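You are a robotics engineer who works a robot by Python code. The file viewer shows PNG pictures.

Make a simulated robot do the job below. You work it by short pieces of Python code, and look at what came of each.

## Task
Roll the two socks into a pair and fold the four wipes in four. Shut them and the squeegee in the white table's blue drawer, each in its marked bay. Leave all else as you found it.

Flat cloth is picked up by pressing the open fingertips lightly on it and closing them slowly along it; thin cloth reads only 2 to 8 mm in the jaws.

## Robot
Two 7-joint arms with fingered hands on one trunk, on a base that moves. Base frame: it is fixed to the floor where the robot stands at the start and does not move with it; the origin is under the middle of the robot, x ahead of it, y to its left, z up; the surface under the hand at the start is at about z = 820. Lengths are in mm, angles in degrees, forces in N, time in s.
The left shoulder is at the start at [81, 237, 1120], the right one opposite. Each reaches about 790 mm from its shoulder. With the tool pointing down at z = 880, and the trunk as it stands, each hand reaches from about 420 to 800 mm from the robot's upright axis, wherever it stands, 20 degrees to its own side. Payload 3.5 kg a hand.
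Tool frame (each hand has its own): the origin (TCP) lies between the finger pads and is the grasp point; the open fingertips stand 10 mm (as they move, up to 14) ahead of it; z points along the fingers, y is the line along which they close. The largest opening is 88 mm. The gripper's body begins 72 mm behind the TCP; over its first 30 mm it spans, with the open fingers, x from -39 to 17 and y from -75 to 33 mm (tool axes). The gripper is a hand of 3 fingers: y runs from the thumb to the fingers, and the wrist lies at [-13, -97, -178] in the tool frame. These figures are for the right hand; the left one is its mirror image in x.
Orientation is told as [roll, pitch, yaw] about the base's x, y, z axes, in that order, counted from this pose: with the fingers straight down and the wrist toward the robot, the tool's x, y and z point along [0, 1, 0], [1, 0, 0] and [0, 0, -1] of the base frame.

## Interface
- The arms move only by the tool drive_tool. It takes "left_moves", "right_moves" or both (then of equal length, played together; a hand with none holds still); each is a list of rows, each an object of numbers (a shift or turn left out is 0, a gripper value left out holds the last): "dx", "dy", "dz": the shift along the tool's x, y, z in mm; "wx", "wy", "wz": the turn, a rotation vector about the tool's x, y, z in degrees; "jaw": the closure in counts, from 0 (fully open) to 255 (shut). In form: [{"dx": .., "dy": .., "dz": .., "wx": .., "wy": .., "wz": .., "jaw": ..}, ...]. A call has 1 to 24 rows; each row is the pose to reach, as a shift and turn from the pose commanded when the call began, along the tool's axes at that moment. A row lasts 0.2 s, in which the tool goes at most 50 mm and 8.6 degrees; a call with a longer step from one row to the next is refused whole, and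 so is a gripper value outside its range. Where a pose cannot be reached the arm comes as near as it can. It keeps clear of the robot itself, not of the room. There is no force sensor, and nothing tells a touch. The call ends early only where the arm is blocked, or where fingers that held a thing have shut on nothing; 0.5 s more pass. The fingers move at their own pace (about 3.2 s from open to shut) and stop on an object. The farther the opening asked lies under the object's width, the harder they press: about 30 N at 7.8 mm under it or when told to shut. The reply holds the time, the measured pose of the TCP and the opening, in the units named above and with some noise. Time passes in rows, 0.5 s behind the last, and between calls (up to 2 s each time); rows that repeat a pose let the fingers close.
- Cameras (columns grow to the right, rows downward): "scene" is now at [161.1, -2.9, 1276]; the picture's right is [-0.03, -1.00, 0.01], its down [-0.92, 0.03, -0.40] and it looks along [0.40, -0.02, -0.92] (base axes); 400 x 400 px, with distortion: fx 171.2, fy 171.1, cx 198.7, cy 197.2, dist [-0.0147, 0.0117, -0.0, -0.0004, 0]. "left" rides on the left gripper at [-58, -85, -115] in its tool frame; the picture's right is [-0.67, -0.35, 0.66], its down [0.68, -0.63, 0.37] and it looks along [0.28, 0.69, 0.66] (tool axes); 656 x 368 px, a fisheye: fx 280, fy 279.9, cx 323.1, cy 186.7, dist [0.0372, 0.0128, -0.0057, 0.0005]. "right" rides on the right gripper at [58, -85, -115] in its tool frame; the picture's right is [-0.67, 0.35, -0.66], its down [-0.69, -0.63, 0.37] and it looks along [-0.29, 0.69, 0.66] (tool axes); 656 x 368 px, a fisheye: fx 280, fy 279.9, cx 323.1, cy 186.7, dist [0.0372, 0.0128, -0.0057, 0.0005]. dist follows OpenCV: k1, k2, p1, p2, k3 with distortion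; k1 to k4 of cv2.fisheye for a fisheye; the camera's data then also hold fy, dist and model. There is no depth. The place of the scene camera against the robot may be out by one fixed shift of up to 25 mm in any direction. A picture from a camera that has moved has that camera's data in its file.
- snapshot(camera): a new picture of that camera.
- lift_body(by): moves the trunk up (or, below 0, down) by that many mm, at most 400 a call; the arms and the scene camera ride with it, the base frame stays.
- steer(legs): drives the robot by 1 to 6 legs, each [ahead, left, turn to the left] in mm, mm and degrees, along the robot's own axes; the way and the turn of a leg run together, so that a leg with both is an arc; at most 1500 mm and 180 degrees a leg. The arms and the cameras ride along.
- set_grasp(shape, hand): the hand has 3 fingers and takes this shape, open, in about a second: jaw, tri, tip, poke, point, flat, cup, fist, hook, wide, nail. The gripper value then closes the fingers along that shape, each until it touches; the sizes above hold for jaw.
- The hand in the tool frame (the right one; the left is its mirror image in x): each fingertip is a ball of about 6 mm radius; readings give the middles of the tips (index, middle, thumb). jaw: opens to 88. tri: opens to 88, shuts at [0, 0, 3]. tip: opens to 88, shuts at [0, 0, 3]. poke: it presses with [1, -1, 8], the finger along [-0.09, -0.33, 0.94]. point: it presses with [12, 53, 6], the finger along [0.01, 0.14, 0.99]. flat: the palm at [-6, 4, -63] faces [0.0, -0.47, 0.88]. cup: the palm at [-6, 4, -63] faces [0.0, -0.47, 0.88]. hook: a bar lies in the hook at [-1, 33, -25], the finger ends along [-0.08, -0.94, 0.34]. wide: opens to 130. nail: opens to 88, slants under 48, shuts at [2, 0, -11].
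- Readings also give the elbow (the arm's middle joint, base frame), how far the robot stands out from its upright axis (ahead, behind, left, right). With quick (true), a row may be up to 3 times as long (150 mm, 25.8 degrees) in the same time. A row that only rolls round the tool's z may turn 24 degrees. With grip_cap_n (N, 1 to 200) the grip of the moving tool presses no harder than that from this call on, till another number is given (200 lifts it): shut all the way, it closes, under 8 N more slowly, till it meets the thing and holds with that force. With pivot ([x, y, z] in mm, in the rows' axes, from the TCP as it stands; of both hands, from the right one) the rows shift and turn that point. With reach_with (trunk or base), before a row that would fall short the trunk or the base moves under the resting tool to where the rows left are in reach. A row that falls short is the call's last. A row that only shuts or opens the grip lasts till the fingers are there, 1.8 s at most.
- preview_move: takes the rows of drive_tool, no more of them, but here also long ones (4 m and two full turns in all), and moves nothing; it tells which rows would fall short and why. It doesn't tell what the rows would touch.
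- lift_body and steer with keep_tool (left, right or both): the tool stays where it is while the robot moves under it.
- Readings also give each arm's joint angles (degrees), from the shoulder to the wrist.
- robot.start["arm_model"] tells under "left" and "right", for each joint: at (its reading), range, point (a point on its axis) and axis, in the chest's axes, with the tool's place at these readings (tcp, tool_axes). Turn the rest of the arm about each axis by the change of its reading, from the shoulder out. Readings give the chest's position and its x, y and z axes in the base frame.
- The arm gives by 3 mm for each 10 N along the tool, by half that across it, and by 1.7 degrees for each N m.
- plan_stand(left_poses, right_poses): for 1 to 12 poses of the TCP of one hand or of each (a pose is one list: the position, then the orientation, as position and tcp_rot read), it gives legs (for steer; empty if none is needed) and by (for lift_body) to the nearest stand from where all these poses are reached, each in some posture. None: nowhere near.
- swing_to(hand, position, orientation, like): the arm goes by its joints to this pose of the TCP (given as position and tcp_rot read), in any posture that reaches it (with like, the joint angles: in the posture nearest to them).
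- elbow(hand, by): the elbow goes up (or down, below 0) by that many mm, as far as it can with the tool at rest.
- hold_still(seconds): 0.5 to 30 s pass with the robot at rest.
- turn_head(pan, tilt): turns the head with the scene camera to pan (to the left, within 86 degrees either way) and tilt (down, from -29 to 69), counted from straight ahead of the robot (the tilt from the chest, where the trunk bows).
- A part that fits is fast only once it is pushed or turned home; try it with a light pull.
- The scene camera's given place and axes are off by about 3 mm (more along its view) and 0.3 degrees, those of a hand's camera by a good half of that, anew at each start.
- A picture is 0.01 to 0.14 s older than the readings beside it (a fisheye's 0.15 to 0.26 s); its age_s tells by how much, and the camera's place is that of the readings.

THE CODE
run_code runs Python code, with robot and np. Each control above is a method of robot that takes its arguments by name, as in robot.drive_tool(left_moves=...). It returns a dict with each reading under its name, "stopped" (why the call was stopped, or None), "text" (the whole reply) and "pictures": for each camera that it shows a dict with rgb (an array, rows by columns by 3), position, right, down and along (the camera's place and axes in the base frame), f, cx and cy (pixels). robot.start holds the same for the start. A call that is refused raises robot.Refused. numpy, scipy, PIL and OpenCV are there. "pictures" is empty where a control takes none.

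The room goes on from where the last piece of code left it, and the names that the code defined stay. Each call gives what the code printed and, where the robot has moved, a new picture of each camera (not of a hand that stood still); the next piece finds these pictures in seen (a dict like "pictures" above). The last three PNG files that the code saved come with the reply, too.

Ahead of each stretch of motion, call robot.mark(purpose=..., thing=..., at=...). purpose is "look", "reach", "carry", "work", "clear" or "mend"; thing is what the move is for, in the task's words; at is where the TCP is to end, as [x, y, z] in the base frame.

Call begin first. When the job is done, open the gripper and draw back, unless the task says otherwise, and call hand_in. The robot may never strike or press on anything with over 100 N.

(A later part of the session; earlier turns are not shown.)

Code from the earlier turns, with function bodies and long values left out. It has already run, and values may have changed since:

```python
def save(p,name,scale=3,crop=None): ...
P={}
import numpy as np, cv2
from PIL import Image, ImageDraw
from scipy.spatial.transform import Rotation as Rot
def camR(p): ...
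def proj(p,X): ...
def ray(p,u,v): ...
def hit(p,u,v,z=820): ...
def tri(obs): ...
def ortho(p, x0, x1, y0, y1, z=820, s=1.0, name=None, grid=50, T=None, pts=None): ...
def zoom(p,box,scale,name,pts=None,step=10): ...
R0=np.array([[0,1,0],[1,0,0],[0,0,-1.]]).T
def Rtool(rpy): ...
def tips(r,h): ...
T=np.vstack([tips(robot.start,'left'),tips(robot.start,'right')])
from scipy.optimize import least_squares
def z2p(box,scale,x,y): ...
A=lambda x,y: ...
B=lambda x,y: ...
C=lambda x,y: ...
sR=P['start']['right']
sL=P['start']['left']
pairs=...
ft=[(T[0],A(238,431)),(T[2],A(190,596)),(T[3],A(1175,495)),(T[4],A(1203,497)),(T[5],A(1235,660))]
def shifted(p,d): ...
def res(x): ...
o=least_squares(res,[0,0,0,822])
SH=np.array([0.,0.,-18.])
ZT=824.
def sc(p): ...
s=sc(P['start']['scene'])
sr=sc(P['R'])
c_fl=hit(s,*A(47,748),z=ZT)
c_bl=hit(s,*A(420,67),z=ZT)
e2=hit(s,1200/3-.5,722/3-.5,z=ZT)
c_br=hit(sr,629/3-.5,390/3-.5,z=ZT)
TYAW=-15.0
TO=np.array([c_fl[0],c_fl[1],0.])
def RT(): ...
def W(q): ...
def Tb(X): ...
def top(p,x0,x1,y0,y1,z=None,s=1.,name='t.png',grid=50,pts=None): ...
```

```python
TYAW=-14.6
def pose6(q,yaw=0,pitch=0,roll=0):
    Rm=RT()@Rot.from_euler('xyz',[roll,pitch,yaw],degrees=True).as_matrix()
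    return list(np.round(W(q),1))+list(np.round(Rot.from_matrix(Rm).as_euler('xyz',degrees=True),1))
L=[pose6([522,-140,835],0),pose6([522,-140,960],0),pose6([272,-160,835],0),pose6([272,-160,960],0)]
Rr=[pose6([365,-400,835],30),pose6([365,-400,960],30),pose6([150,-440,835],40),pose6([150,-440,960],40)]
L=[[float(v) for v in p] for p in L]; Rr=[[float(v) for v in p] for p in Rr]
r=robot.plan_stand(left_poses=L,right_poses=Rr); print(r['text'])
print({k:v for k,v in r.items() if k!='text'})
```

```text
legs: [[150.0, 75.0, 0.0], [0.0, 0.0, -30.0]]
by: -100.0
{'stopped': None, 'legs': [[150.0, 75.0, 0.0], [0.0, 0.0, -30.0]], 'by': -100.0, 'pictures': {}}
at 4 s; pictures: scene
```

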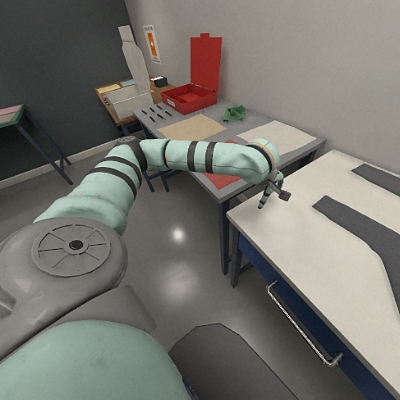

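```python
AM=robot.start['arm_model']
def rotv(a,th):
    a=a/np.linalg.norm(a); K=np.array([[0,-a[2],a[1]],[a[2],0,-a[0]],[-a[1],a[0],0]])
    return np.eye(3)+np.sin(th)*K+(1-np.cos(th))*K@K
ARM={h:dict(at=np.array(AM[h]['at']),rng=np.array(AM[h]['range']),pt=np.array(AM[h]['point']),ax=np.array(AM[h]['axis']),tcp=np.array(AM[h]['tcp']),Rt=np.array(AM[h]['tool_axes']).T) for h in('left','right')}
def fk(h,q,full=False):
    m=ARM[h]; Rm=np.eye(3); t=np.zeros(3); pts=[];axs=[]
    for i in range(7):
        pts.append(Rm@m['pt'][i]+t); axs.append(Rm@m['ax'][i])
        Ri=rotv(m['ax'][i],np.radians(q[i]-m['at'][i])); ti=m['pt'][i]-Ri@m['pt'][i]
        t=Rm@ti+t; Rm=Rm@Ri
    if full: return Rm@m['tcp']+t,Rm@m['Rt'],np.array(pts),np.array(axs)
    return Rm@m['tcp']+t,Rm@m['Rt']
def ik(h,p,Rd,q0,it=80):
    m=ARM[h]; q=np.array(q0,float); lo=m['rng'][:,0]+3; hi=m['rng'][:,1]-3
    for _ in range(it):
        x,Rm,pts,axs=fk(h,q,True)
        e=np.r_[p-x,200*Rot.from_matrix(Rd@Rm.T).as_rotvec()]
        if np.linalg.norm(e)<0.3: break
        J=np.vstack([np.cross(axs,x-pts).T,200*axs.T])
        w=np.ones(7)
        for k in range(2):
            Jw=J*w; dq=w*(Jw.T@np.linalg.solve(Jw@Jw.T+100*np.eye(6),e))
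            bad=((q>=hi-1e-6)&(dq>0))|((q<=lo+1e-6)&(dq<0))
            if not bad.any(): break
            w[bad]=0
        dq=np.degrees(dq); dq*=min(1,15/np.abs(dq).max()); q=np.clip(q+dq,lo,hi)
    return q,np.linalg.norm(e)
def Rtab(yaw=0,pitch=0,roll=0):
    # tool rotation in table frame: yaw about z, then pitch (+ = wrist forward, fingers point back), roll about heading
    return Rot.from_euler('xyz',[roll,pitch,yaw],degrees=True).as_matrix()@R0
def reach(h,q,Rt,stand,chest=(26.3,1118.8,10.2),q0=None):
    Rb=Rot.from_euler('z',stand[2],degrees=True).as_matrix(); Rc=Rb@Rot.from_euler('y',chest[2],degrees=True).as_matrix()
    pc=np.array([stand[0],stand[1],0])+Rb@np.array([chest[0],0,chest[1]])
    return ik(h,Rc.T@(np.array(q)-pc),Rc.T@Rt,ARM[h]['at'] if q0 is None else q0)
print(Rtab(0,30)[:,2])
for st in [(-260,-290,0),(-240,-290,-10),(-230,-290,0)]:
    print(st)
    for h,q,y in [('left',[522,-140,835],0),('left',[272,-160,835],0),('left',[522,-140,835],-90),('left',[272,-160,835],-90),('right',[365,-400,835],30),('right',[150,-440,835],40),('right',[150,-440,835],-50),('right',[270,-250,835],90)]:
        qq,e=reach(h,q,Rtab(y),st); print(h,q,y,np.round(qq),round(e,1))
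```

```text
[-0.5        0.        -0.8660254]
(-260, -290, 0)
left [522, -140, 835] 0 [ 89.  12. -69.   5.  87. -48.  27.] 29.8
left [272, -160, 835] 0 [ 64.  50. -61. 111.  63. -94. 102.] 0.0
left [522, -140, 835] -90 [ 82.  24. -48.  22. 124. -87. -61.] 116.3
left [272, -160, 835] -90 [ 66.  51. -56.  84. 123. -75. -33.] 0.0
right [365, -400, 835] 30 [  74.   45.  -66.   82. -135.   58. -169.] 0.1
right [150, -440, 835] 40 [  52.   70.  -59.  133. -152.   65. -156.] 0.0
right [150, -440, 835] -50 [ 101.   45. -106.  126. -156.  115.  -61.] 0.0
right [270, -250, 835] 90 [ 121.   17. -143.   73. -135.  -37.  -95.] 0.2
(-240, -290, -10)
left [522, -140, 835] 0 [ 73.  41. -54.  50.  68. -64.  56.] 0.1
left [272, -160, 835] 0 [ 56.  65. -59. 125.  63. -97. 113.] 0.0
left [522, -140, 835] -90 [ 84.  30. -45.   5. 130. -96. -67.] 66.5
left [272, -160, 835] -90 [ 55.  70. -54. 101. 122. -64. -31.] 0.0
right [365, -400, 835] 30 [  84.   33.  -76.   74. -127.   53. -169.] 0.0
right [150, -440, 835] 40 [  60.   58.  -64.  129. -152.   68. -162.] 0.1
right [150, -440, 835] -50 [ 103.   33. -104.  121. -155.  115.  -64.] 0.1
right [270, -250, 835] 90 [ 123.    3. -144.   63. -131.  -44.  -91.] 0.0
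(-230, -290, 0)
left [522, -140, 835] 0 [ 84.  20. -55.  24.  69. -57.  41.] 0.2
left [272, -160, 835] 0 [ 63.  52. -62. 118.  63. -98. 108.] 0.0
left [522, -140, 835] -90 [ 86.  20. -52.   8. 132. -90. -68.] 89.7
left [272, -160, 835] -90 [ 64.  55. -57.  93. 121. -71. -30.] 0.0
right [365, -400, 835] 30 [  68.   47.  -59.   91. -143.   65. -168.] 0.0
right [150, -440, 835] 40 [  49.   72.  -59.  139. -158.   67. -152.] 0.0
right [150, -440, 835] -50 [ 103.   43. -109.  132. -156.  117.  -54.] 0.1
right [270, -250, 835] 90 [ 124.   18. -143.   82. -129.  -32. -104.] 0.1
at 4 s; pictures: none, as the robot has not moved
```

```python
LAST=dict(robot.start); CMD={}
TIPLOG=[]
def upd(r,reset=()):
    global LAST
    LAST=r
    for h in('left','right'):
        if h in reset or h not in CMD:
            CMD[h]=(Tb(r[h+'_position']),RT().T@Rtool(r[h+'_tcp_rot']))
        TIPLOG.append((h,r[h+'_shape'],r[h+'_finger_gap'],r[h+'_fingertips']))
    return r
def rpy(Rm): return Rot.from_matrix(Rm@R0.T).as_euler('xyz',degrees=True)
def status(r=None):
    r=r or LAST
    b=r['robot x, y, heading']; print('t',r['time_s'],'stopped',r['stopped'],'stand',np.round(Tb([b[0],b[1],0])[:2]),round(b[2]-TYAW,1),'chest z',r['chest position'][2])
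    for h in('left','right'):
        print(' ',h,np.round(Tb(r[h+'_position']),1),'cmd',np.round(CMD[h][0],1),'rpy',np.round(rpy(RT().T@Rtool(r[h+'_tcp_rot'])),1),'gap',r[h+'_finger_gap'],r[h+'_fingertips'],'q',np.round(r[h+'_joint angles']).astype(int).tolist())
def goto(x,y,hd,**kw):
    b=LAST['robot x, y, heading']; p=Tb([b[0],b[1],0])[:2]; h0=np.radians(b[2]-TYAW)
    D=np.array([[np.cos(h0),np.sin(h0)],[-np.sin(h0),np.cos(h0)]])@(np.array([x,y])-p); th=np.radians(hd)-h0
    V=np.eye(2) if abs(th)<1e-4 else np.array([[np.sin(th),-(1-np.cos(th))],[1-np.cos(th),np.sin(th)]])/th
    a=np.linalg.solve(V,D)
    r=robot.steer(legs=[[float(a[0]),float(a[1]),float(np.degrees(th))]],**kw); upd(r,('left','right')); return r
def mark(purpose,thing,q): robot.mark(purpose=purpose,thing=thing,at=[float(v) for v in np.round(W(q))])
def snap(cam='scene',n=4):
    ps=[robot.snapshot(camera=cam)['pictures'][cam] for _ in range(n)]
    p=dict(ps[-1]); p['rgb']=np.mean([q['rgb'].astype(float) for q in ps],0).round().astype(np.uint8); return p
upd(robot.start)
mark('reach','far sock',[311,-139,891])
upd(robot.turn_head(pan=0,tilt=50))
r=goto(-225,-300,-5); status()
P['a']={c:snap(c) for c in('scene','left','right')}
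top(P['a']['scene'],-100,650,-950,100,s=1.3,name='a.png');
```

```text
t 7.3 stopped None stand [-229. -302.] -5.1 chest z 1118.8
  left [ 310.7 -139.6  890.8] cmd [ 310.7 -139.6  890.8] rpy [-0.1  0.  -5.2] gap 87.8 [[-5.0, 48.9, 2.5], [9.3, 49.8, 3.4], [-0.6, -49.8, 0.8]] q [63, 67, -54, 120, 73, -90, 96]
  right [ 239.8 -610.9  867.5] cmd [ 239.8 -610.9  867.5] rpy [ 0.1  0.2 -5.1] gap 87.6 [[4.8, 48.9, 1.2], [-8.9, 50.0, 3.0], [0.0, -50.3, 1.0]] q [52, 78, -50, 125, -157, 78, -135]
at 7 s; pictures: scene, right, left, a.png
```

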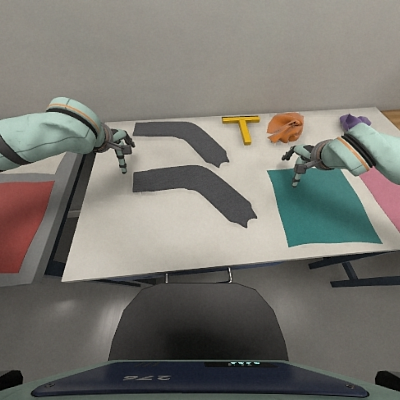

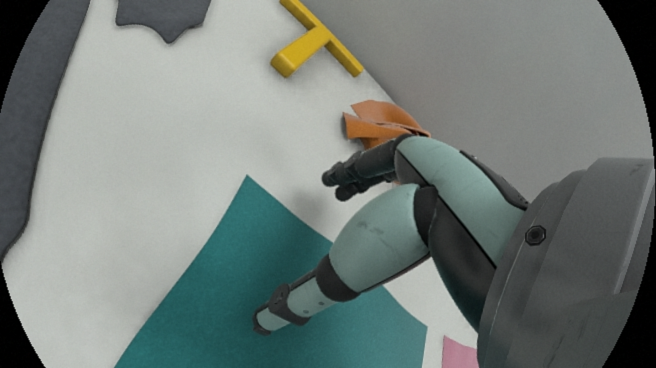

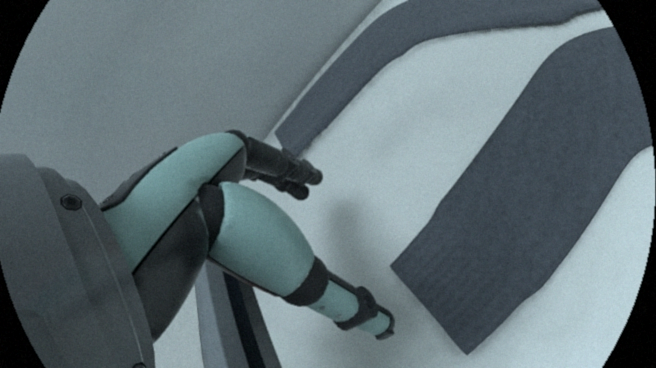

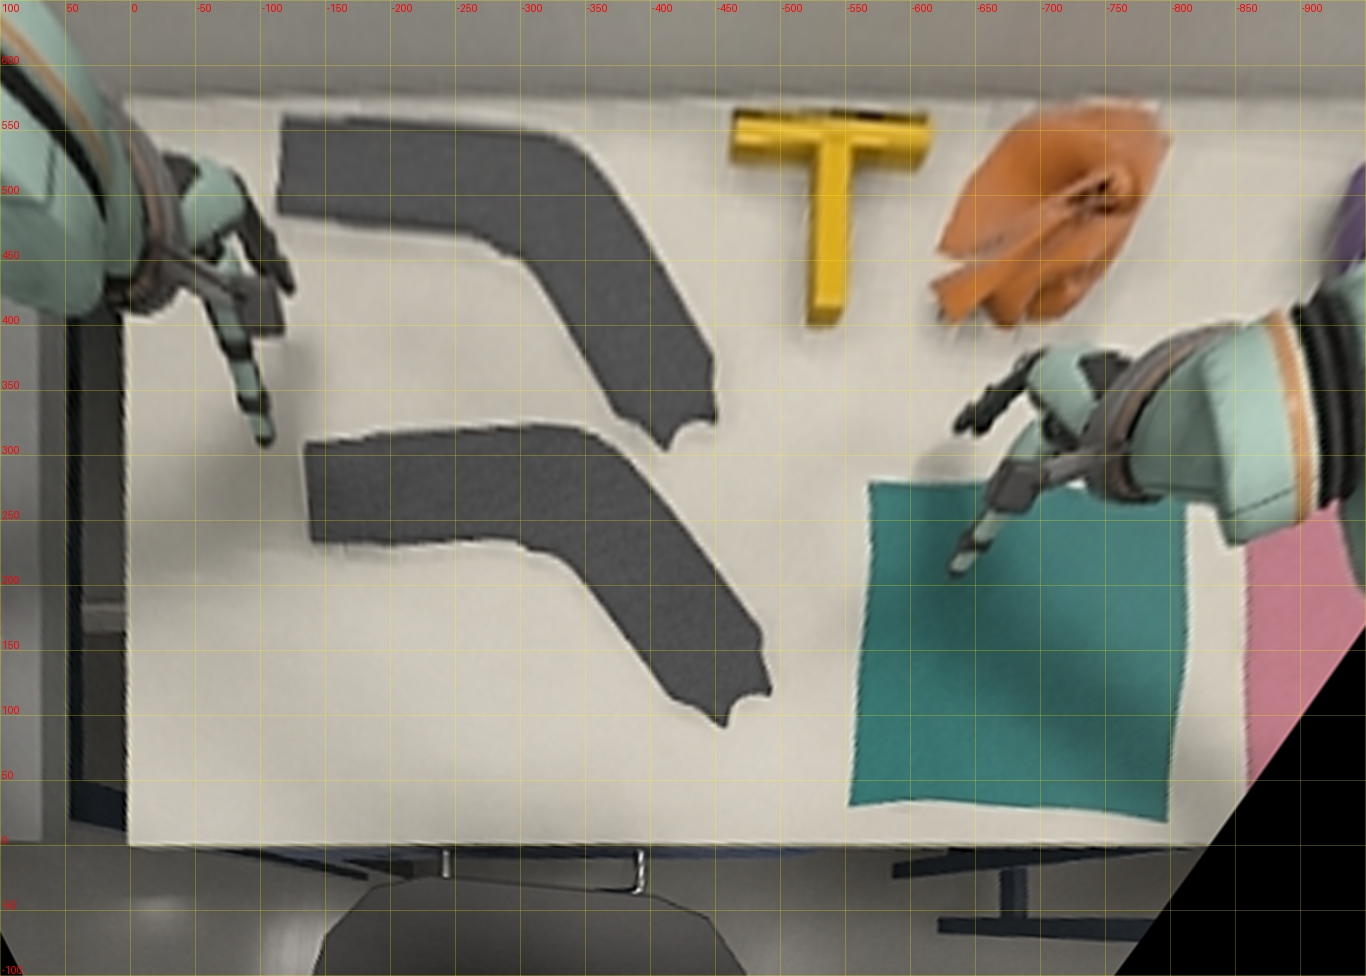

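```python
for k in('R','L'): print(P[k]['position'])
s=sc(P['start']['scene']); sr=sc(P['R']); sl=sc(P['L'])
q3=lambda x,y:(x/3-.5,y/3-.5)
print('dome FL',tri([(s,*q3(481,771)),(sr,*q3(505,969)),(sl,*q3(590,980))]))
print('dome FL',tri([(s,*q3(481,771)),(sl,*q3(590,980))]))
print('dome FL',tri([(s,*q3(481,771)),(sl,*q3(660,969))]))
print('dome FR',tri([(s,*q3(699,765)),(sr,*q3(505,969))]))
print('dome FR',tri([(s,*q3(699,765)),(sr,*q3(578,973))]))
for nm,o in (('hL',[(s,*q3(511,633)),(sr,*q3(137,1076)),(sl,*q3(803,865))]),('hR',[(s,*q3(674,668)),(sr,*q3(389,918)),(sl,*q3(993,1093))])):
    X,e=tri(o); print(nm,Tb(X),e)
zoom(P['a']['scene'],(80,240,320,400),5,'a.png',step=0)
```

```text
[ 148.3  -80.1 1305.4]
[ 154.8   73.5 1304.3]
dome FL (array([ 139.26400524,  -35.8397606 , 1605.73356267]), [array([-10159.8, -10256.5]), array([-10167.8, -10322.5]), array([-10196.2, -10326.2])])
dome FL (array([ 162.53764341,   68.93528339, 1091.97294034]), [array([-43.,  16.]), array([42.1, 24.4])])
dome FL (array([207.36971712, 140.24394647, 577.75169246]), [array([-0.7,  3. ]), array([ 2.5, -2.3])])
dome FR (array([ 216.09988725, -144.23934107,  539.16424514]), [array([0.1, 1. ]), array([-0.8, -0.9])])
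dome FR (array([ 162.97631668,  -81.02631538, 1048.84122108]), [array([33.9, 13. ]), array([-34.6,  20.5])])
hL [ -36.22669472 -235.87689802  754.04470322] [array([-0.4, -0. ]), array([0.9, 0.7]), array([ 0.8, -0.5])]
hR [ -37.54056263 -406.86887523  757.6495807 ] [array([-0.3,  0.4]), array([ 0.1, -0.2]), array([ 0.6, -0.1])]
at 7 s; pictures: a.png
```

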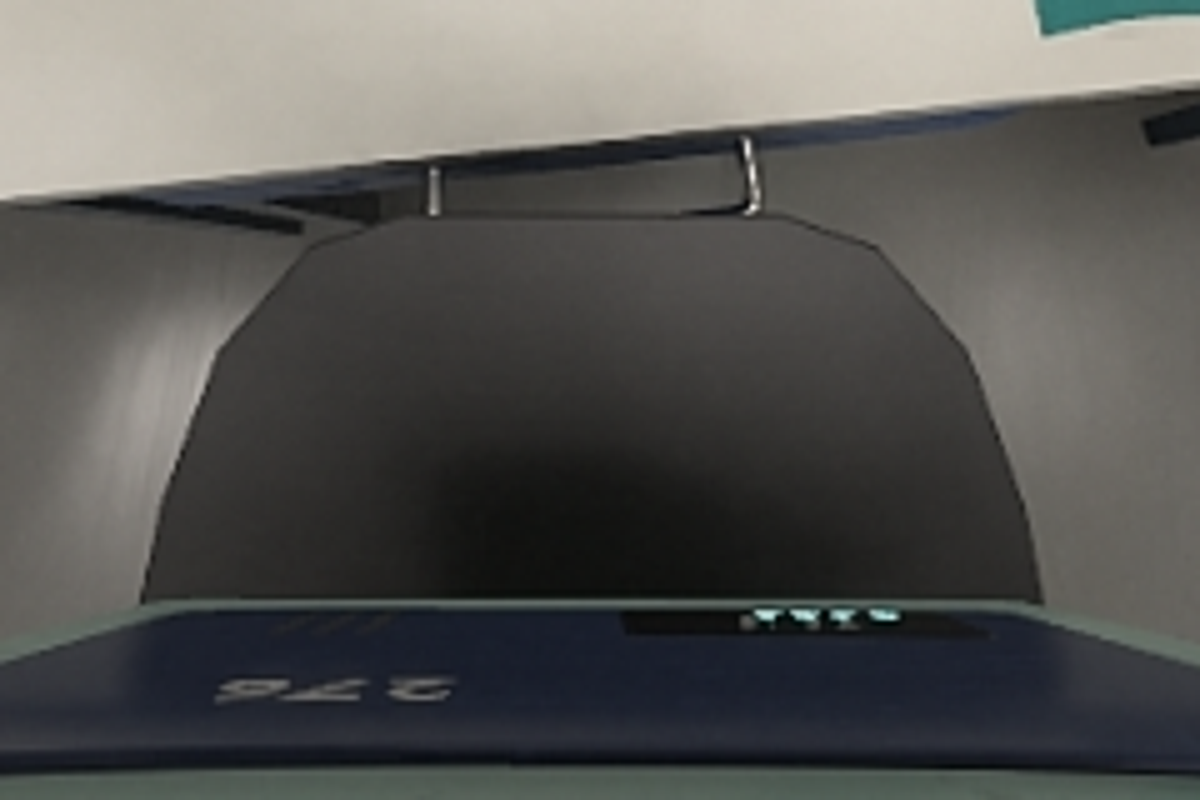

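```python
for a,b in [((699,765),(437,1025)),((755,782),(505,969)),((805,838),(578,973))]:
    print(tri([(s,*q3(*a)),(sr,*q3(*b))]))
for a,b in [((481,771),(722,1005)),((428,791),(660,969)),((380,846),(590,980))]:
    print(tri([(s,*q3(*a)),(sl,*q3(*b))]))
zoom(P['R'],(60,290,240,400),7,'a.png',step=0); zoom(P['L'],(150,290,330,400),7,'b.png',step=0)
```

```text
(array([189.53631374, -70.98403697, 911.93044884]), [array([ 0. , -0.1]), array([-0. ,  0.1])])
(array([ 181.12945361, -114.44487065,  883.0792845 ]), [array([ 0.1, -0.9]), array([0.5, 0.9])])
(array([ 144.84334284, -144.56062352,  877.2737844 ]), [array([ 0.1, -0.9]), array([0.5, 0.9])])
(array([191.53164795,  74.35393981, 885.19510042]), [array([0. , 0.3]), array([ 0.2, -0.4])])
(array([180.28509958, 113.9659612 , 870.4402949 ]), [array([0. , 0.4]), array([ 0.2, -0.4])])
(array([145.06499251, 143.49565607, 869.17056018]), [array([-0.1,  1. ]), array([ 0.6, -0.9])])
at 7 s; pictures: a.png, b.png
```

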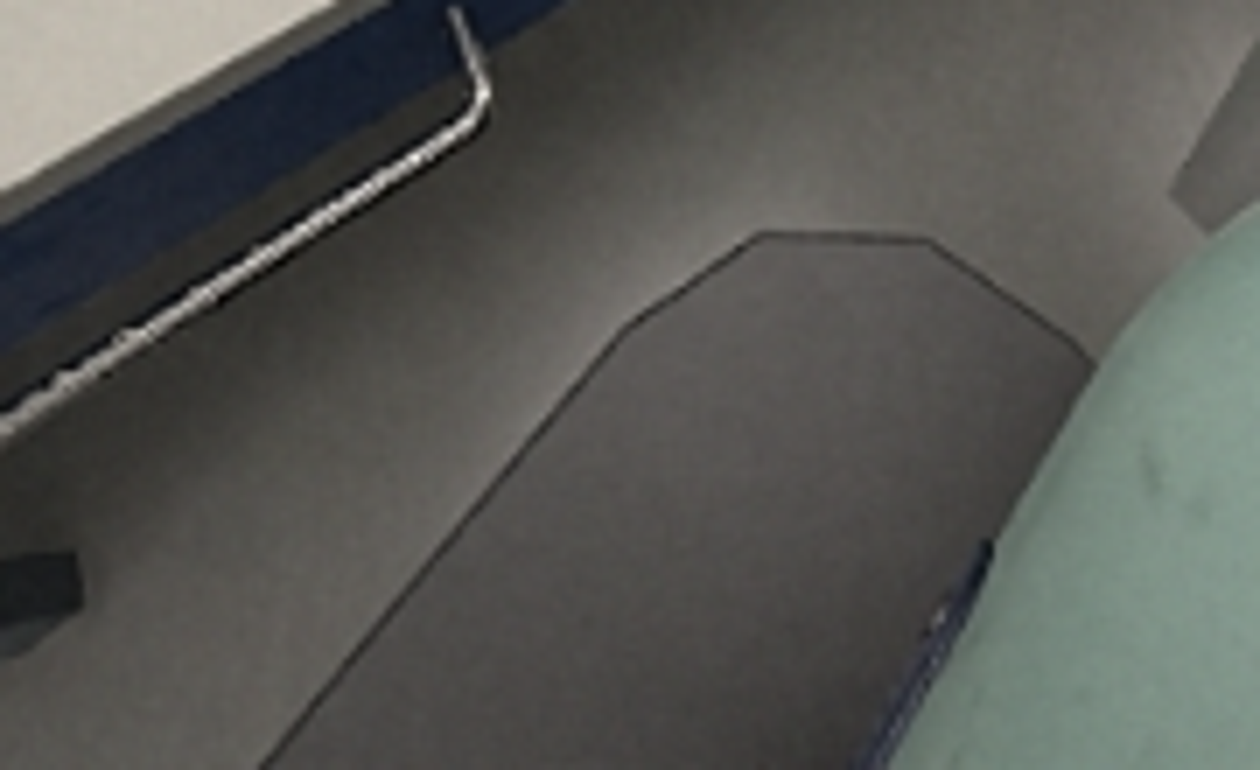

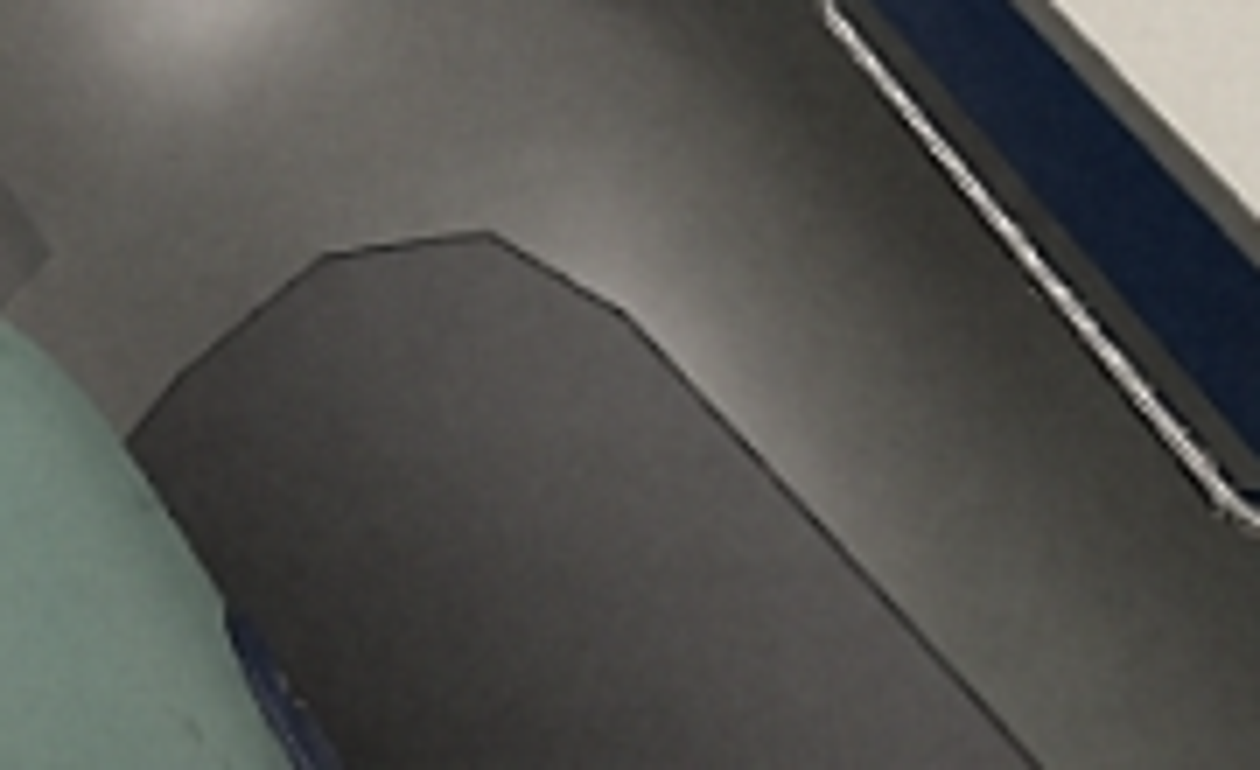

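```python
zoom(P['a']['left'],(260,100,560,368),4,'a.png',step=20)
zoom(P['a']['right'],(100,0,460,368),3,'b.png',step=20)
zoom(P['a']['scene'],(110,100,400,260),5,'c.png',step=10)
```

```text
at 7 s; pictures: a.png, b.png, c.png
```

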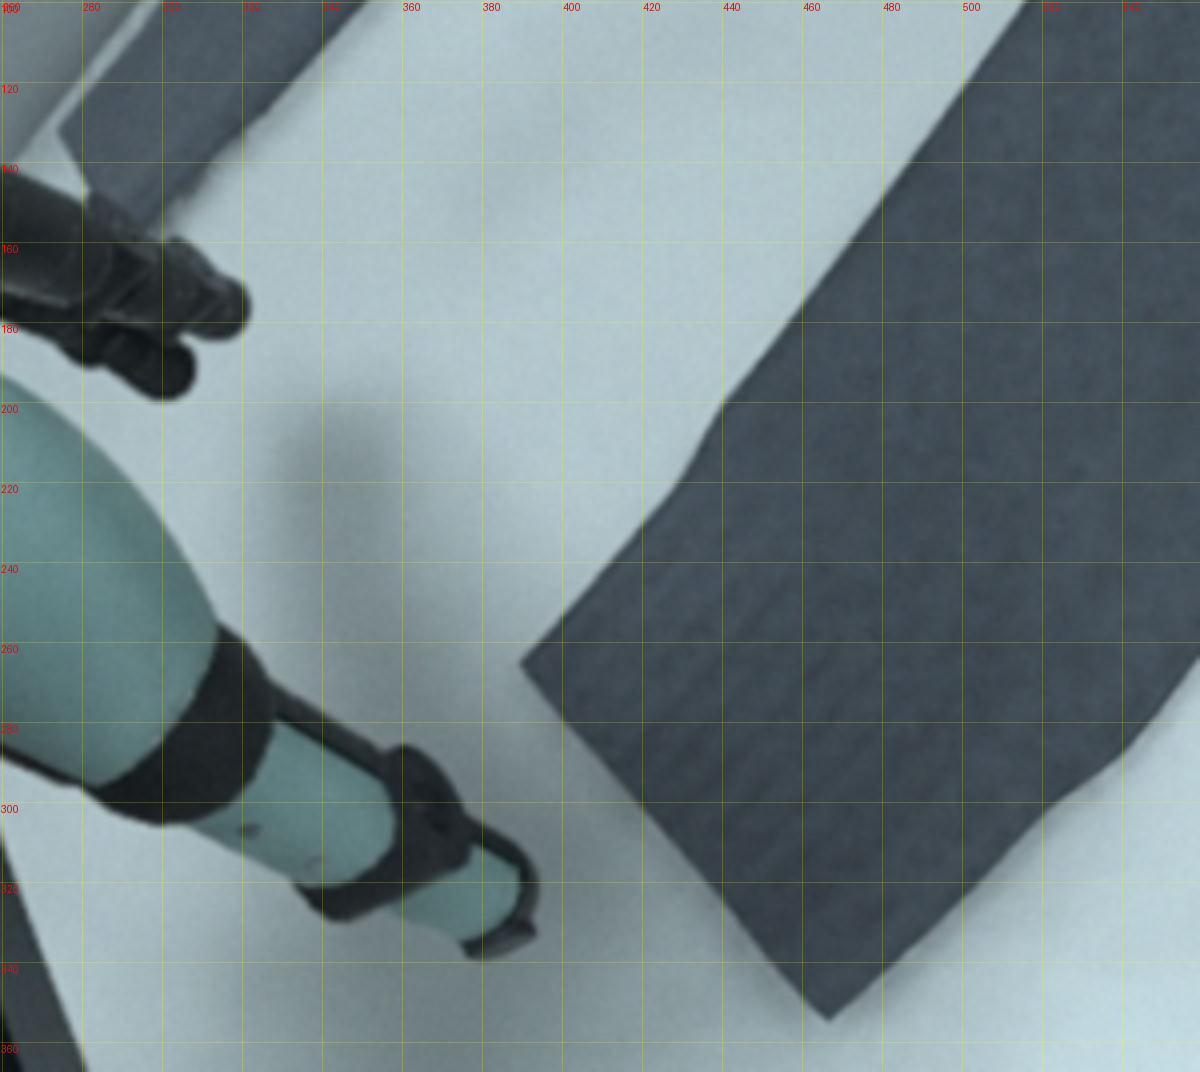

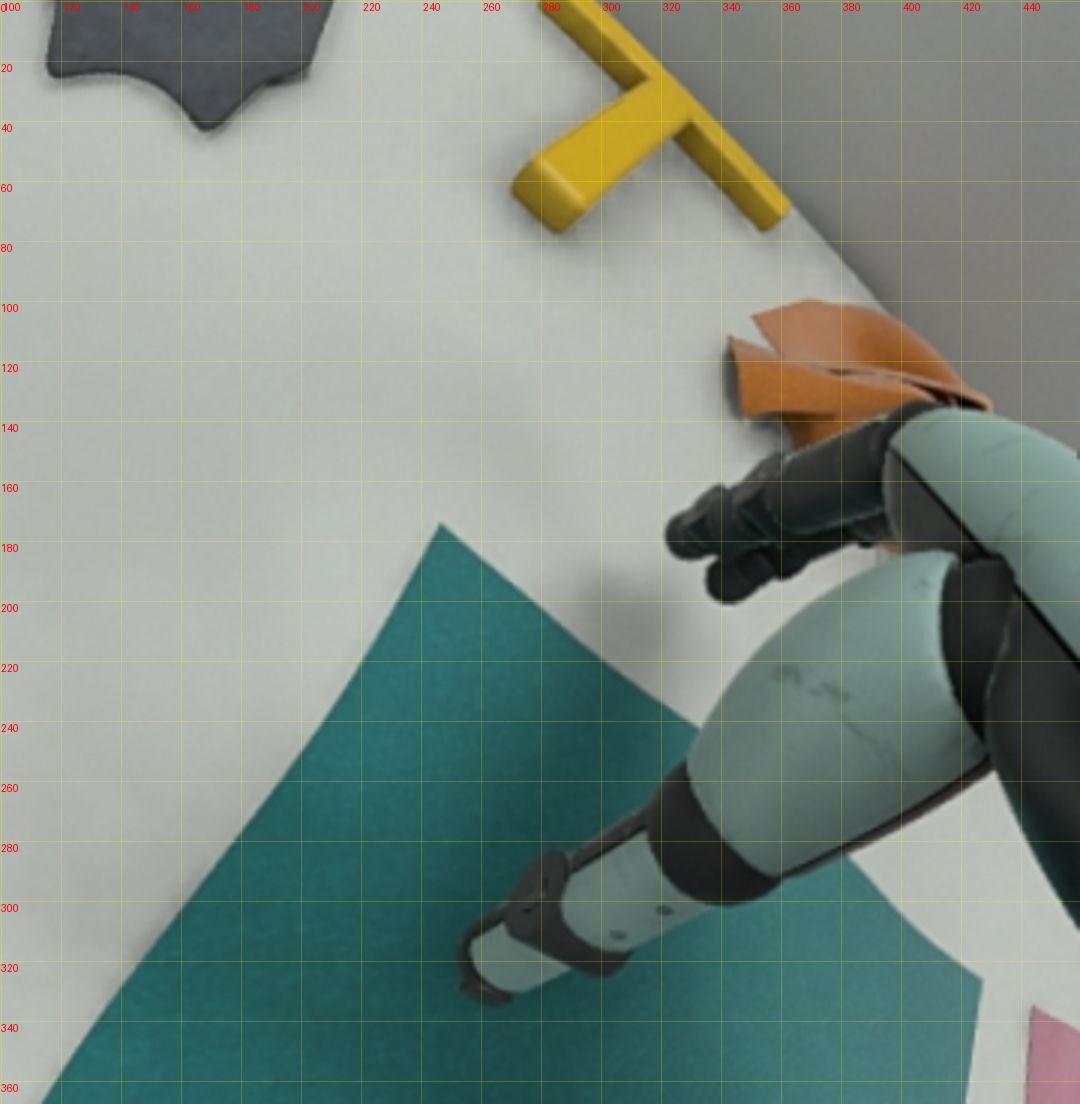

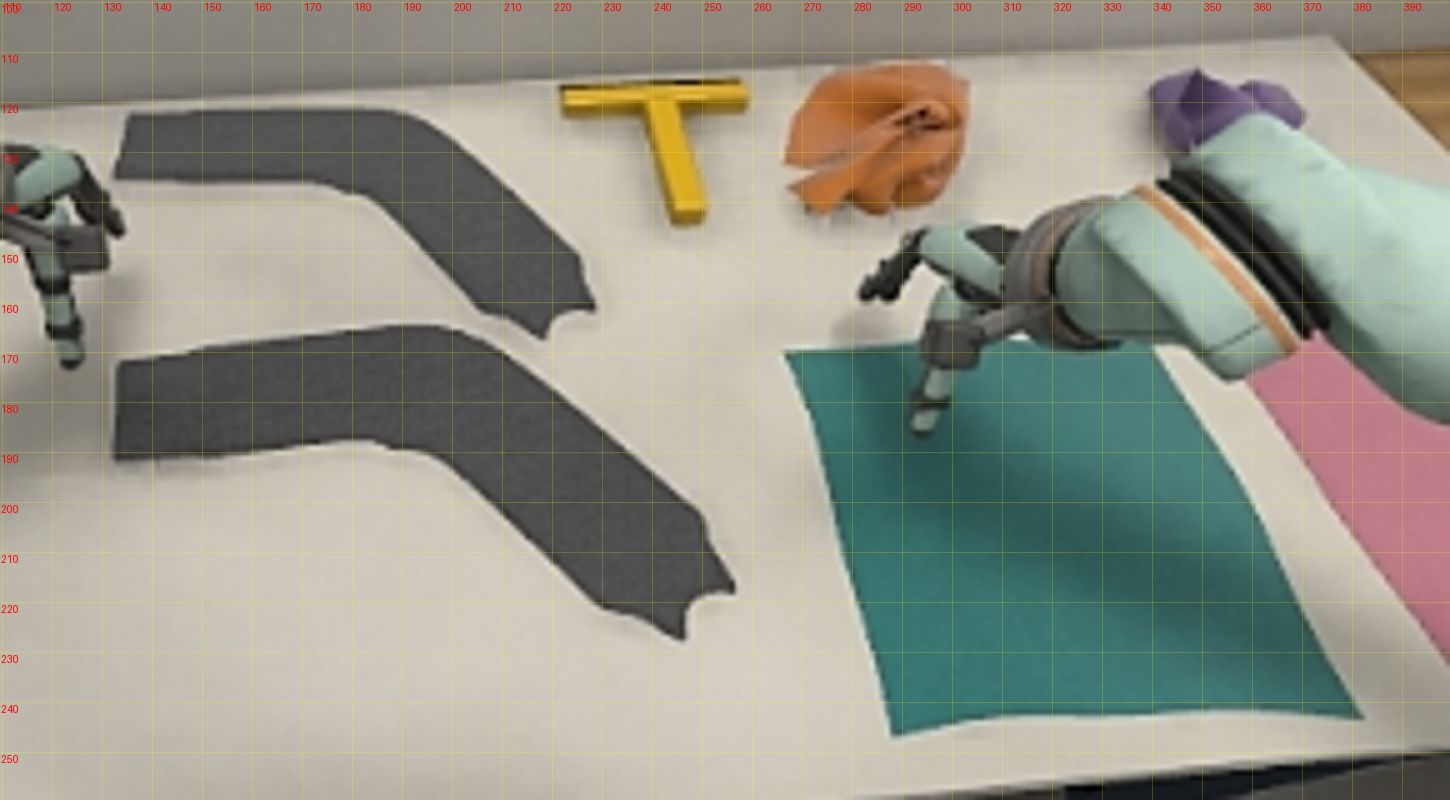

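```python
A2=lambda x,y:z2p((110,100),5,x,y); B2=lambda x,y:z2p((100,0),3,x,y); C2=lambda x,y:z2p((260,100),4,x,y)
s0=P['start']['scene']; s1=P['a']['scene']; l1=P['a']['left']; r1=P['a']['right']
tracks=[[(s0,A(498,355)),(sL,C(433,174)),(s1,A2(118,361)),(l1,C2(520,663))],
[(s0,A(467,448)),(sL,C(540,287)),(s1,A2(114,461)),(l1,C2(829,1021))],
[(s0,A(963,444)),(sR,B(742,241)),(s1,A2(546,340)),(r1,B2(49,76))],
[(s0,A(1037,429)),(sR,B(853,324)),(s1,A2(596,311)),(r1,B2(206,132))],
[(s1,A2(783,352)),(r1,B2(440,522))],
[(s0,A(1005,775)),(sR,B(82,752)),(s1,A2(684,641))],[(s0,A(1085,744)),(sR,B(318,845)),(s1,A2(736,594))],
[(s0,A(580,101)),(s1,A2(128,114)),(l1,C2(57,130))]]
for t in tracks:
    h=[(p,*uv) for p,uv in t if p['model']=='fisheye']
    if len(h)>1: X,e=tri(h); print('hands only',np.round(Tb(X),1),e)
    X,e=tri([(sc(p),*uv) for p,uv in t]); print('all',np.round(Tb(X),1),e)
```

```text
hands only [ 305.3 -136.7  831.2] [array([-0.4, -0. ]), array([ 0.6, -0.1])]
all [ 305.6 -136.7  830. ] [array([-0.2, -0.4]), array([0.1, 0.6]), array([ 0.2, -0. ]), array([ 1.1, -0.1])]
hands only [ 226.  -142.3  830.2] [array([-1.3,  0.3]), array([ 1.9, -0.7])]
all [ 226.7 -142.8  831.6] [array([-0.4,  0.2]), array([-1.9, -1.4]), array([0.2, 0.4]), array([ 1.3, -1.8])]
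hands only [ 302.5 -413.4  822.3] [array([-0. , -0.2]), array([0.1, 0.3])]
all [ 302.5 -413.9  823.3] [array([-0.1,  0.2]), array([ 0.8, -0.5]), array([0.1, 0.2]), array([ 0.7, -0.4])]
hands only [ 325.6 -452.4  822.1] [array([-0.1, -0.1]), array([0.2, 0.1])]
all [ 325.4 -452.8  822.7] [array([-0.6, -0. ]), array([ 0.4, -0. ]), array([0.4, 0.1]), array([ 0.6, -0. ])]
all [ 281.1 -568.8  821.1] [array([0. , 0.1]), array([ 0.4, -0.4])]
all [  91.2 -459.   822. ] [array([-0.2,  0.2]), array([ 0.1, -0.7]), array([ 0.3, -0.2])]
all [ 116.6 -494.7  822.7] [array([-0.6,  0.3]), array([-0.6,  0.8]), array([ 0.4, -0.6])]
all [ 540.4 -123.3  838.7] [array([-0.3, -0.4]), array([0.1, 0.1]), array([1., 0.])]
at 7 s; pictures: none, as the robot has not moved
```

```python
from scipy.interpolate import PchipInterpolator
from scipy.spatial.transform import Slerp
ZT=822.
JAW={'left':0,'right':0}
def wp(p=None,yaw=None,pitch=0,roll=0,j=None,R=None):
    return dict(p=None if p is None else np.array(p,float),R=R if R is not None else (None if yaw is None else Rtab(yaw,pitch,roll)),j=j)
def build(paths,v=40,w=7.5,ease=True,nmin=1):
    n=len(next(iter(paths.values()))); K={}
    for h,ws in paths.items():
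        assert len(ws)==n
        ps=[CMD[h][0]];Rs=[CMD[h][1]];js=[JAW[h]]
        for a in ws:
            ps.append(ps[-1] if a['p'] is None else a['p']); Rs.append(Rs[-1] if a['R'] is None else a['R']); js.append(js[-1] if a['j'] is None else a['j'])
        K[h]=(np.array(ps),Rs,np.array(js,float))
    vs=np.broadcast_to(v,(n,))
    d=np.array([max(max(np.linalg.norm(K[h][0][i+1]-K[h][0][i])/vs[i],np.degrees(Rot.from_matrix(K[h][1][i].T@K[h][1][i+1]).magnitude())/w,abs(K[h][2][i+1]-K[h][2][i])/16,0.05) for h in K) for i in range(n)])
    t=np.r_[0,np.cumsum(d)]
    N=max(int(np.ceil(t[-1]))+(1 if ease and t[-1]>2 else 0),nmin)
    while True:
        wts=np.ones(N)
        if ease and N>=3: wts[0]=.55; wts[-1]=.45
        ts=np.minimum(np.cumsum(wts)/wts.sum()*t[-1],t[-1]); out={}; ok=True
        for h,(ps,Rs,js) in K.items():
            pp=PchipInterpolator(t,ps)(ts); RR=Slerp(t,Rot.from_matrix(np.array(Rs)))(ts).as_matrix(); jj=np.interp(ts,t,js)
            out[h]=list(zip(pp,RR,jj))
            p0,Rp=CMD[h]
            for p,Rm,j in out[h]:
                if np.linalg.norm(p-p0)>49 or np.degrees(Rot.from_matrix(Rp.T@Rm).magnitude())>8.4: ok=False
                p0,Rp=p,Rm
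        if ok: return out
        N+=1
def rows_of(h,seq):
    p0,Rm0=CMD[h]; rows=[]
    for p,Rm,j in seq:
        d=Rm0.T@(p-p0); rv=np.degrees(Rot.from_matrix(Rm0.T@Rm).as_rotvec())
        rows.append(dict(dx=float(d[0]),dy=float(d[1]),dz=float(d[2]),wx=float(rv[0]),wy=float(rv[1]),wz=float(rv[2]),jaw=int(round(j))))
    return rows
def play(seqs,quiet=False,**kw):
    N=len(next(iter(seqs.values()))); nch=int(np.ceil(N/24)); size=int(np.ceil(N/nch))
    for i in range(0,N,size):
        args={h+'_moves':rows_of(h,s[i:i+size]) for h,s in seqs.items()}
        r=robot.drive_tool(**args,**kw)
        for h,s in seqs.items():
            p,Rm,j=s[i:i+size][-1]; CMD[h]=(np.array(p),Rm); JAW[h]=int(round(j))
        upd(r)
        if r['stopped']:
            print('STOPPED',r['stopped']); print(r['text'][:600]); upd(r,tuple(seqs)); status(); raise RuntimeError('stopped')
    if not quiet: status()
    return r
def preview(seqs):
    N=len(next(iter(seqs.values()))); idx=np.unique(np.linspace(0,N-1,min(N,24)).round().astype(int))
    r=robot.preview_move(**{h+'_moves':rows_of(h,[s[i] for i in idx]) for h,s in seqs.items()}); return r
def move(left=None,right=None,v=40,w=7.5,ease=True,nmin=1,hold=0,check=False,quiet=False,**kw):
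    paths={h:x for h,x in(('left',left),('right',right)) if x is not None}
    seqs=build(paths,v,w,ease,nmin)
    for h in seqs: seqs[h]+= [seqs[h][-1]]*hold
    if check:
        r=preview(seqs); print(len(next(iter(seqs.values()))),'rows:',r['text']); return r
    return play(seqs,quiet,**kw)
g2j=lambda g:int(round(255*(1-g/88)))
Lw=[wp([430,-140,885],-3,j=60),wp([521,-140,852],-3,j=g2j(46))]
Rw=[wp([300,-490,885],-32,j=60),wp([357,-407,852],-58,j=g2j(46))]
move(Lw,Rw,check=True);
```

```text
9 rows: every row is in reach
left fingertips at the last pose, as now bent (base frame): [[946.0, 13.0, 851.0], [951.0, 26.0, 850.0], [853.0, 48.0, 852.0]]
right fingertips at the last pose, as now bent (base frame): [[694.0, -230.0, 852.0], [681.0, -235.0, 851.0], [660.0, -137.0, 853.0]]
at 7 s; pictures: scene
```

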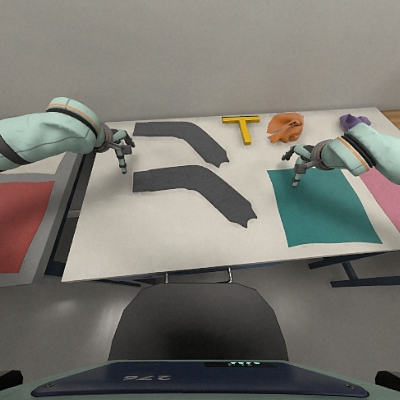

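```python
mark('reach','far sock',[521,-140,838])
move(Lw,Rw);
def look(n=3,cams=('scene','left','right')):
    return {c:snap(c,n) for c in cams}
def tipsT(h,r=None): return Tb(tips(r or LAST,h))
P['b']=look()
print(tipsT('left'),tipsT('right'))
top(P['b']['left'],420,620,-280,-40,s=4,name='a.png',grid=20,pts=tipsT('left'));
top(P['b']['right'],260,480,-520,-280,s=4,name='b.png',grid=20,pts=tipsT('right'));
```

```text
t 10.2 stopped None stand [-229. -302.] -5.1 chest z 1118.7
  left [ 519.6 -138.8  853.4] cmd [ 521. -140.  852.] rpy [-0.2  0.  -3.1] gap 45.1 [[-4.6, 29.1, 3.5], [9.0, 29.3, 3.2], [0.5, -30.4, 3.0]] q [76, 39, -54, 54, 70, -66, 53]
  right [ 355.6 -407.1  853.3] cmd [ 357. -407.  852.] rpy [ -0.2  -0.2 -58. ] gap 39.6 [[5.1, 28.6, 4.2], [-9.2, 25.6, 3.5], [-0.2, -20.1, 2.0]] q [103, 24, -99, 73, -144, 107, -87]
[[ 548.40595631 -145.00280675  849.91607832]
 [ 549.34118765 -131.43256087  850.16860363]
 [ 489.26891908 -136.69086861  850.39827295]] [[ 375.10810299 -428.68959152  849.18208159]
 [ 361.392026   -433.71974729  849.92151712]
 [ 344.80897337 -390.18781911  851.2305604 ]]
at 10 s; pictures: scene, right, left, a.png, b.png
```

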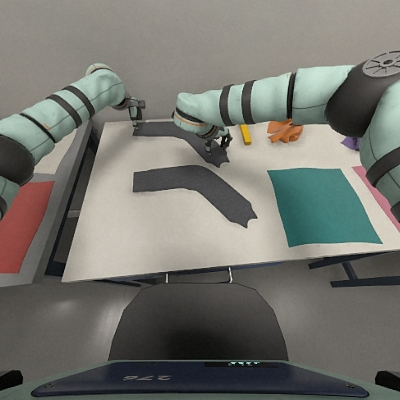

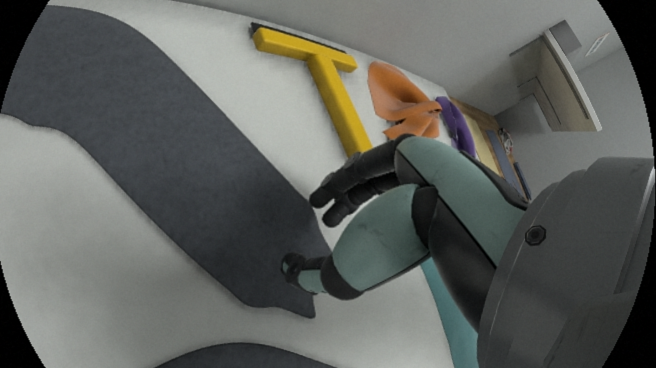

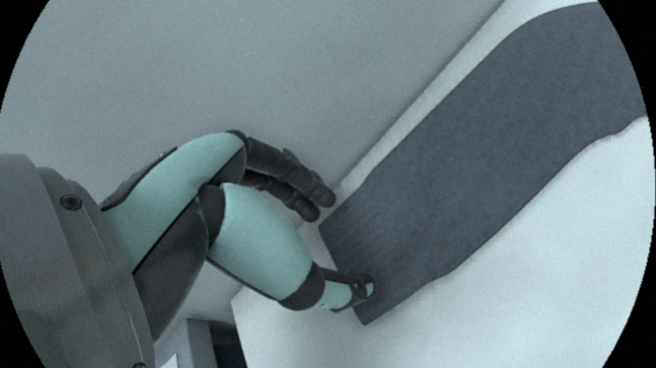

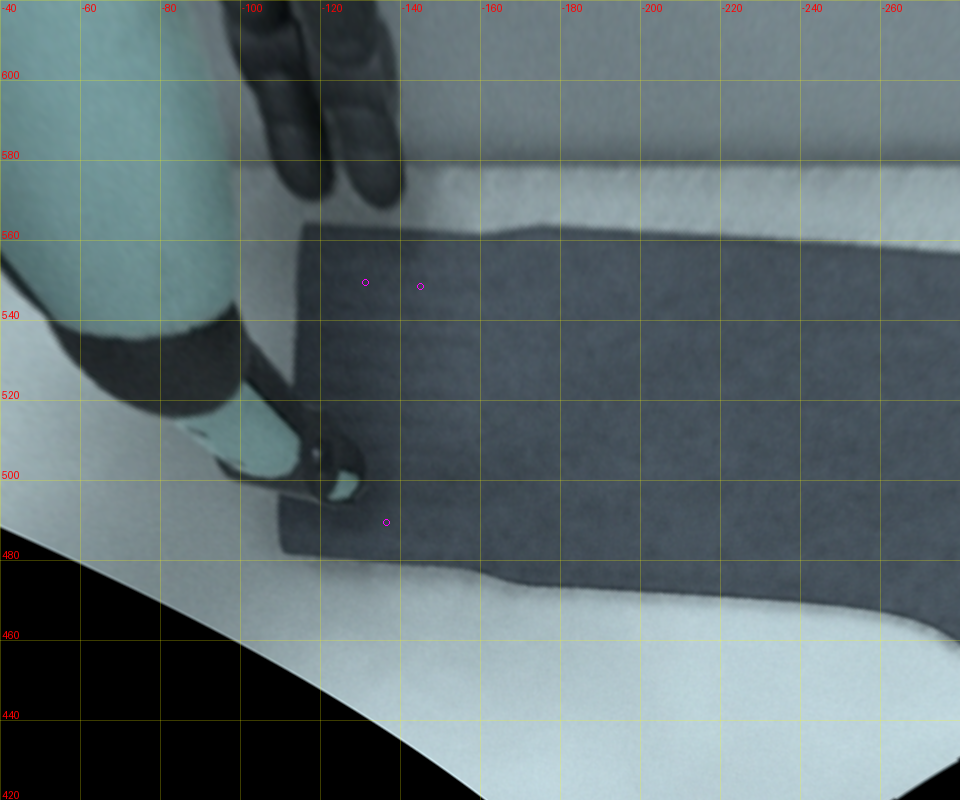

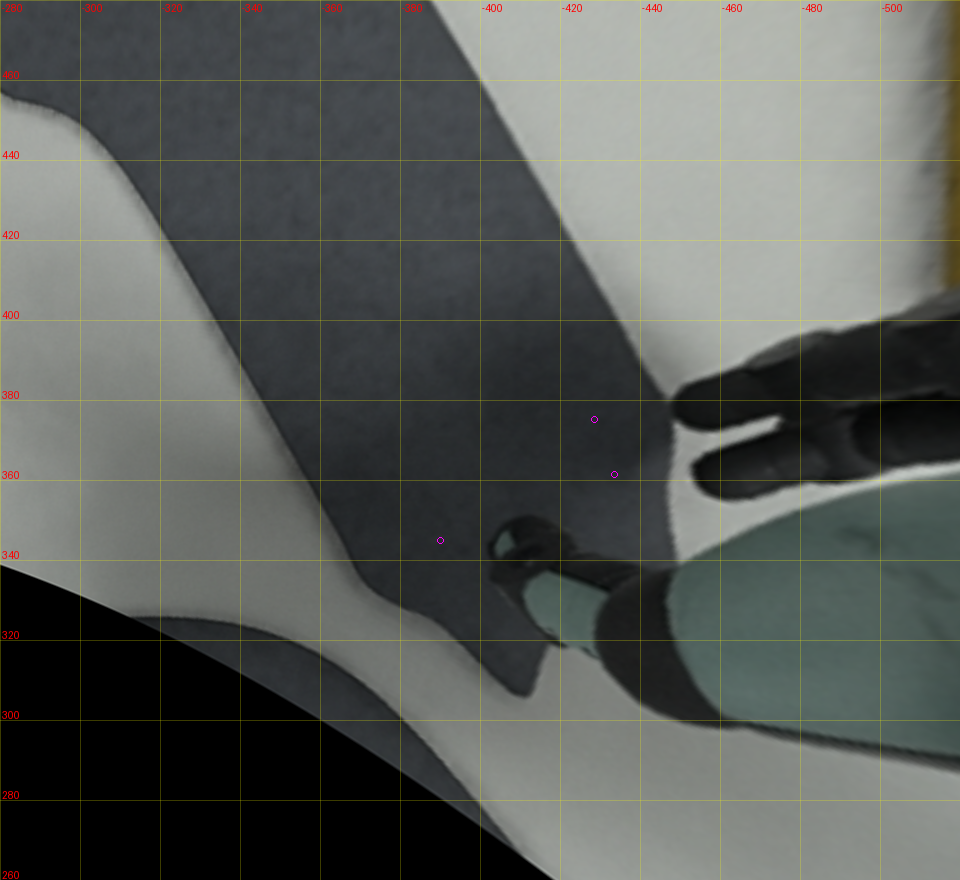

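```python
move([wp([522,-141,835])],[wp([358,-407,835])],v=8);
move([wp([522,-141,831])],[wp([358,-407,831])],v=4);
```

```text
t 11.6 stopped None stand [-229. -302.] -5.1 chest z 1118.8
  left [ 520.8 -140.   836.2] cmd [ 522. -141.  835.] rpy [-0.2  0.  -3.1] gap 45.1 [[-4.6, 29.1, 3.5], [9.0, 29.3, 3.2], [0.5, -30.4, 3.0]] q [75, 37, -55, 51, 69, -64, 52]
  right [ 356.8 -407.   837. ] cmd [ 358. -407.  835.] rpy [ -0.3  -0.2 -58.1] gap 45.8 [[5.6, 28.3, 3.6], [-9.0, 28.2, 2.9], [1.0, -30.0, 1.7]] q [103, 22, -102, 71, -141, 103, -84]
t 12.3 stopped None stand [-229. -302.] -5.1 chest z 1118.8
  left [ 521.5 -140.   832.1] cmd [ 522. -141.  831.] rpy [-0.2  0.  -3.1] gap 45.1 [[-4.6, 29.1, 3.5], [9.0, 29.3, 3.2], [0.5, -30.4, 3.0]] q [75, 37, -55, 50, 68, -63, 51]
  right [ 357.4 -406.4  832.5] cmd [ 358. -407.  831.] rpy [ -0.3  -0.2 -58.1] gap 45.8 [[5.6, 28.3, 3.6], [-9.0, 28.2, 2.9], [1.0, -30.0, 1.7]] q [102, 22, -102, 70, -141, 103, -84]
at 12 s; pictures: scene, right, left
```

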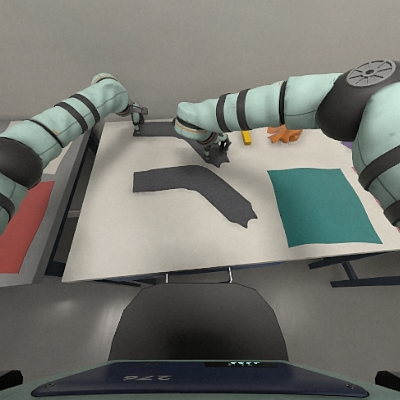

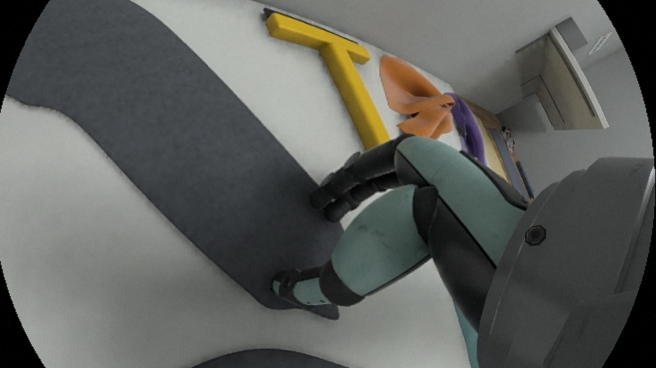

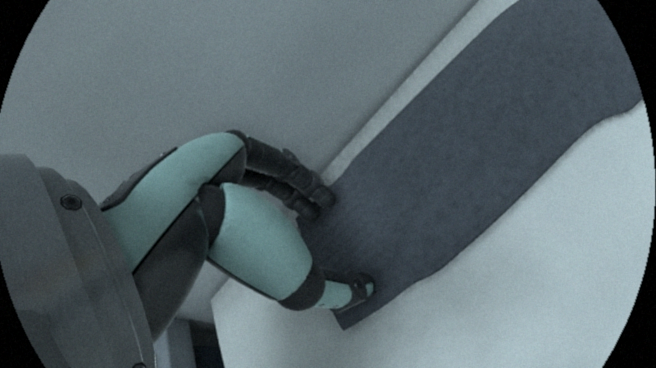

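```python
move([wp([522,-141,828])],[wp([358,-407,828])],v=4);
```

```text
t 13.1 stopped None stand [-229. -302.] -5.1 chest z 1118.9
  left [ 520.9 -140.5  831.2] cmd [ 522. -141.  828.] rpy [-0.2 -0.1 -3.1] gap 45.4 [[-4.6, 29.1, 3.5], [9.0, 29.3, 3.2], [0.5, -30.4, 3.0]] q [75, 37, -55, 50, 68, -63, 51]
  right [ 356.6 -407.   830. ] cmd [ 358. -407.  828.] rpy [ -0.2  -0.2 -58. ] gap 45.8 [[5.6, 28.3, 3.6], [-9.0, 28.2, 2.9], [1.0, -30.0, 1.7]] q [102, 21, -102, 70, -141, 103, -84]
at 13 s; pictures: scene
```

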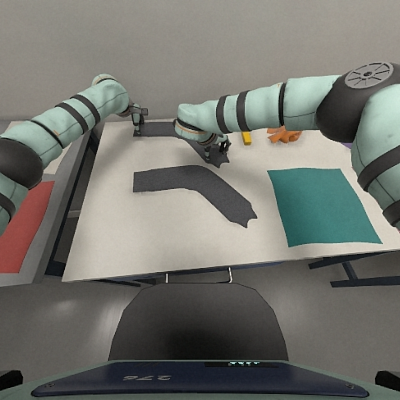

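```python
move([wp([522,-141,828])],[wp([358,-407,826.8],-58,-1.2)],v=4,quiet=True);
move([wp(j=255)],[wp(j=255)],ease=False,hold=1);
```

```text
t 17.6 stopped None stand [-229. -302.] -5.1 chest z 1118.9
  left [ 520.7 -140.9  830.9] cmd [ 522. -141.  828.] rpy [-0.2 -0.1 -3.1] gap 6.0 [[-4.8, 8.8, 3.3], [9.2, 6.4, 2.0], [-1.3, -2.0, -0.4]] q [75, 37, -55, 50, 68, -63, 51]
  right [ 356.5 -407.   829.2] cmd [ 358.  -407.   826.8] rpy [  0.2  -1.2 -58.1] gap 6.7 [[4.8, 9.8, 2.7], [-9.2, 5.6, 0.4], [3.6, -1.9, 0.3]] q [102, 21, -103, 71, -142, 103, -83]
at 18 s; pictures: scene, right, left
```

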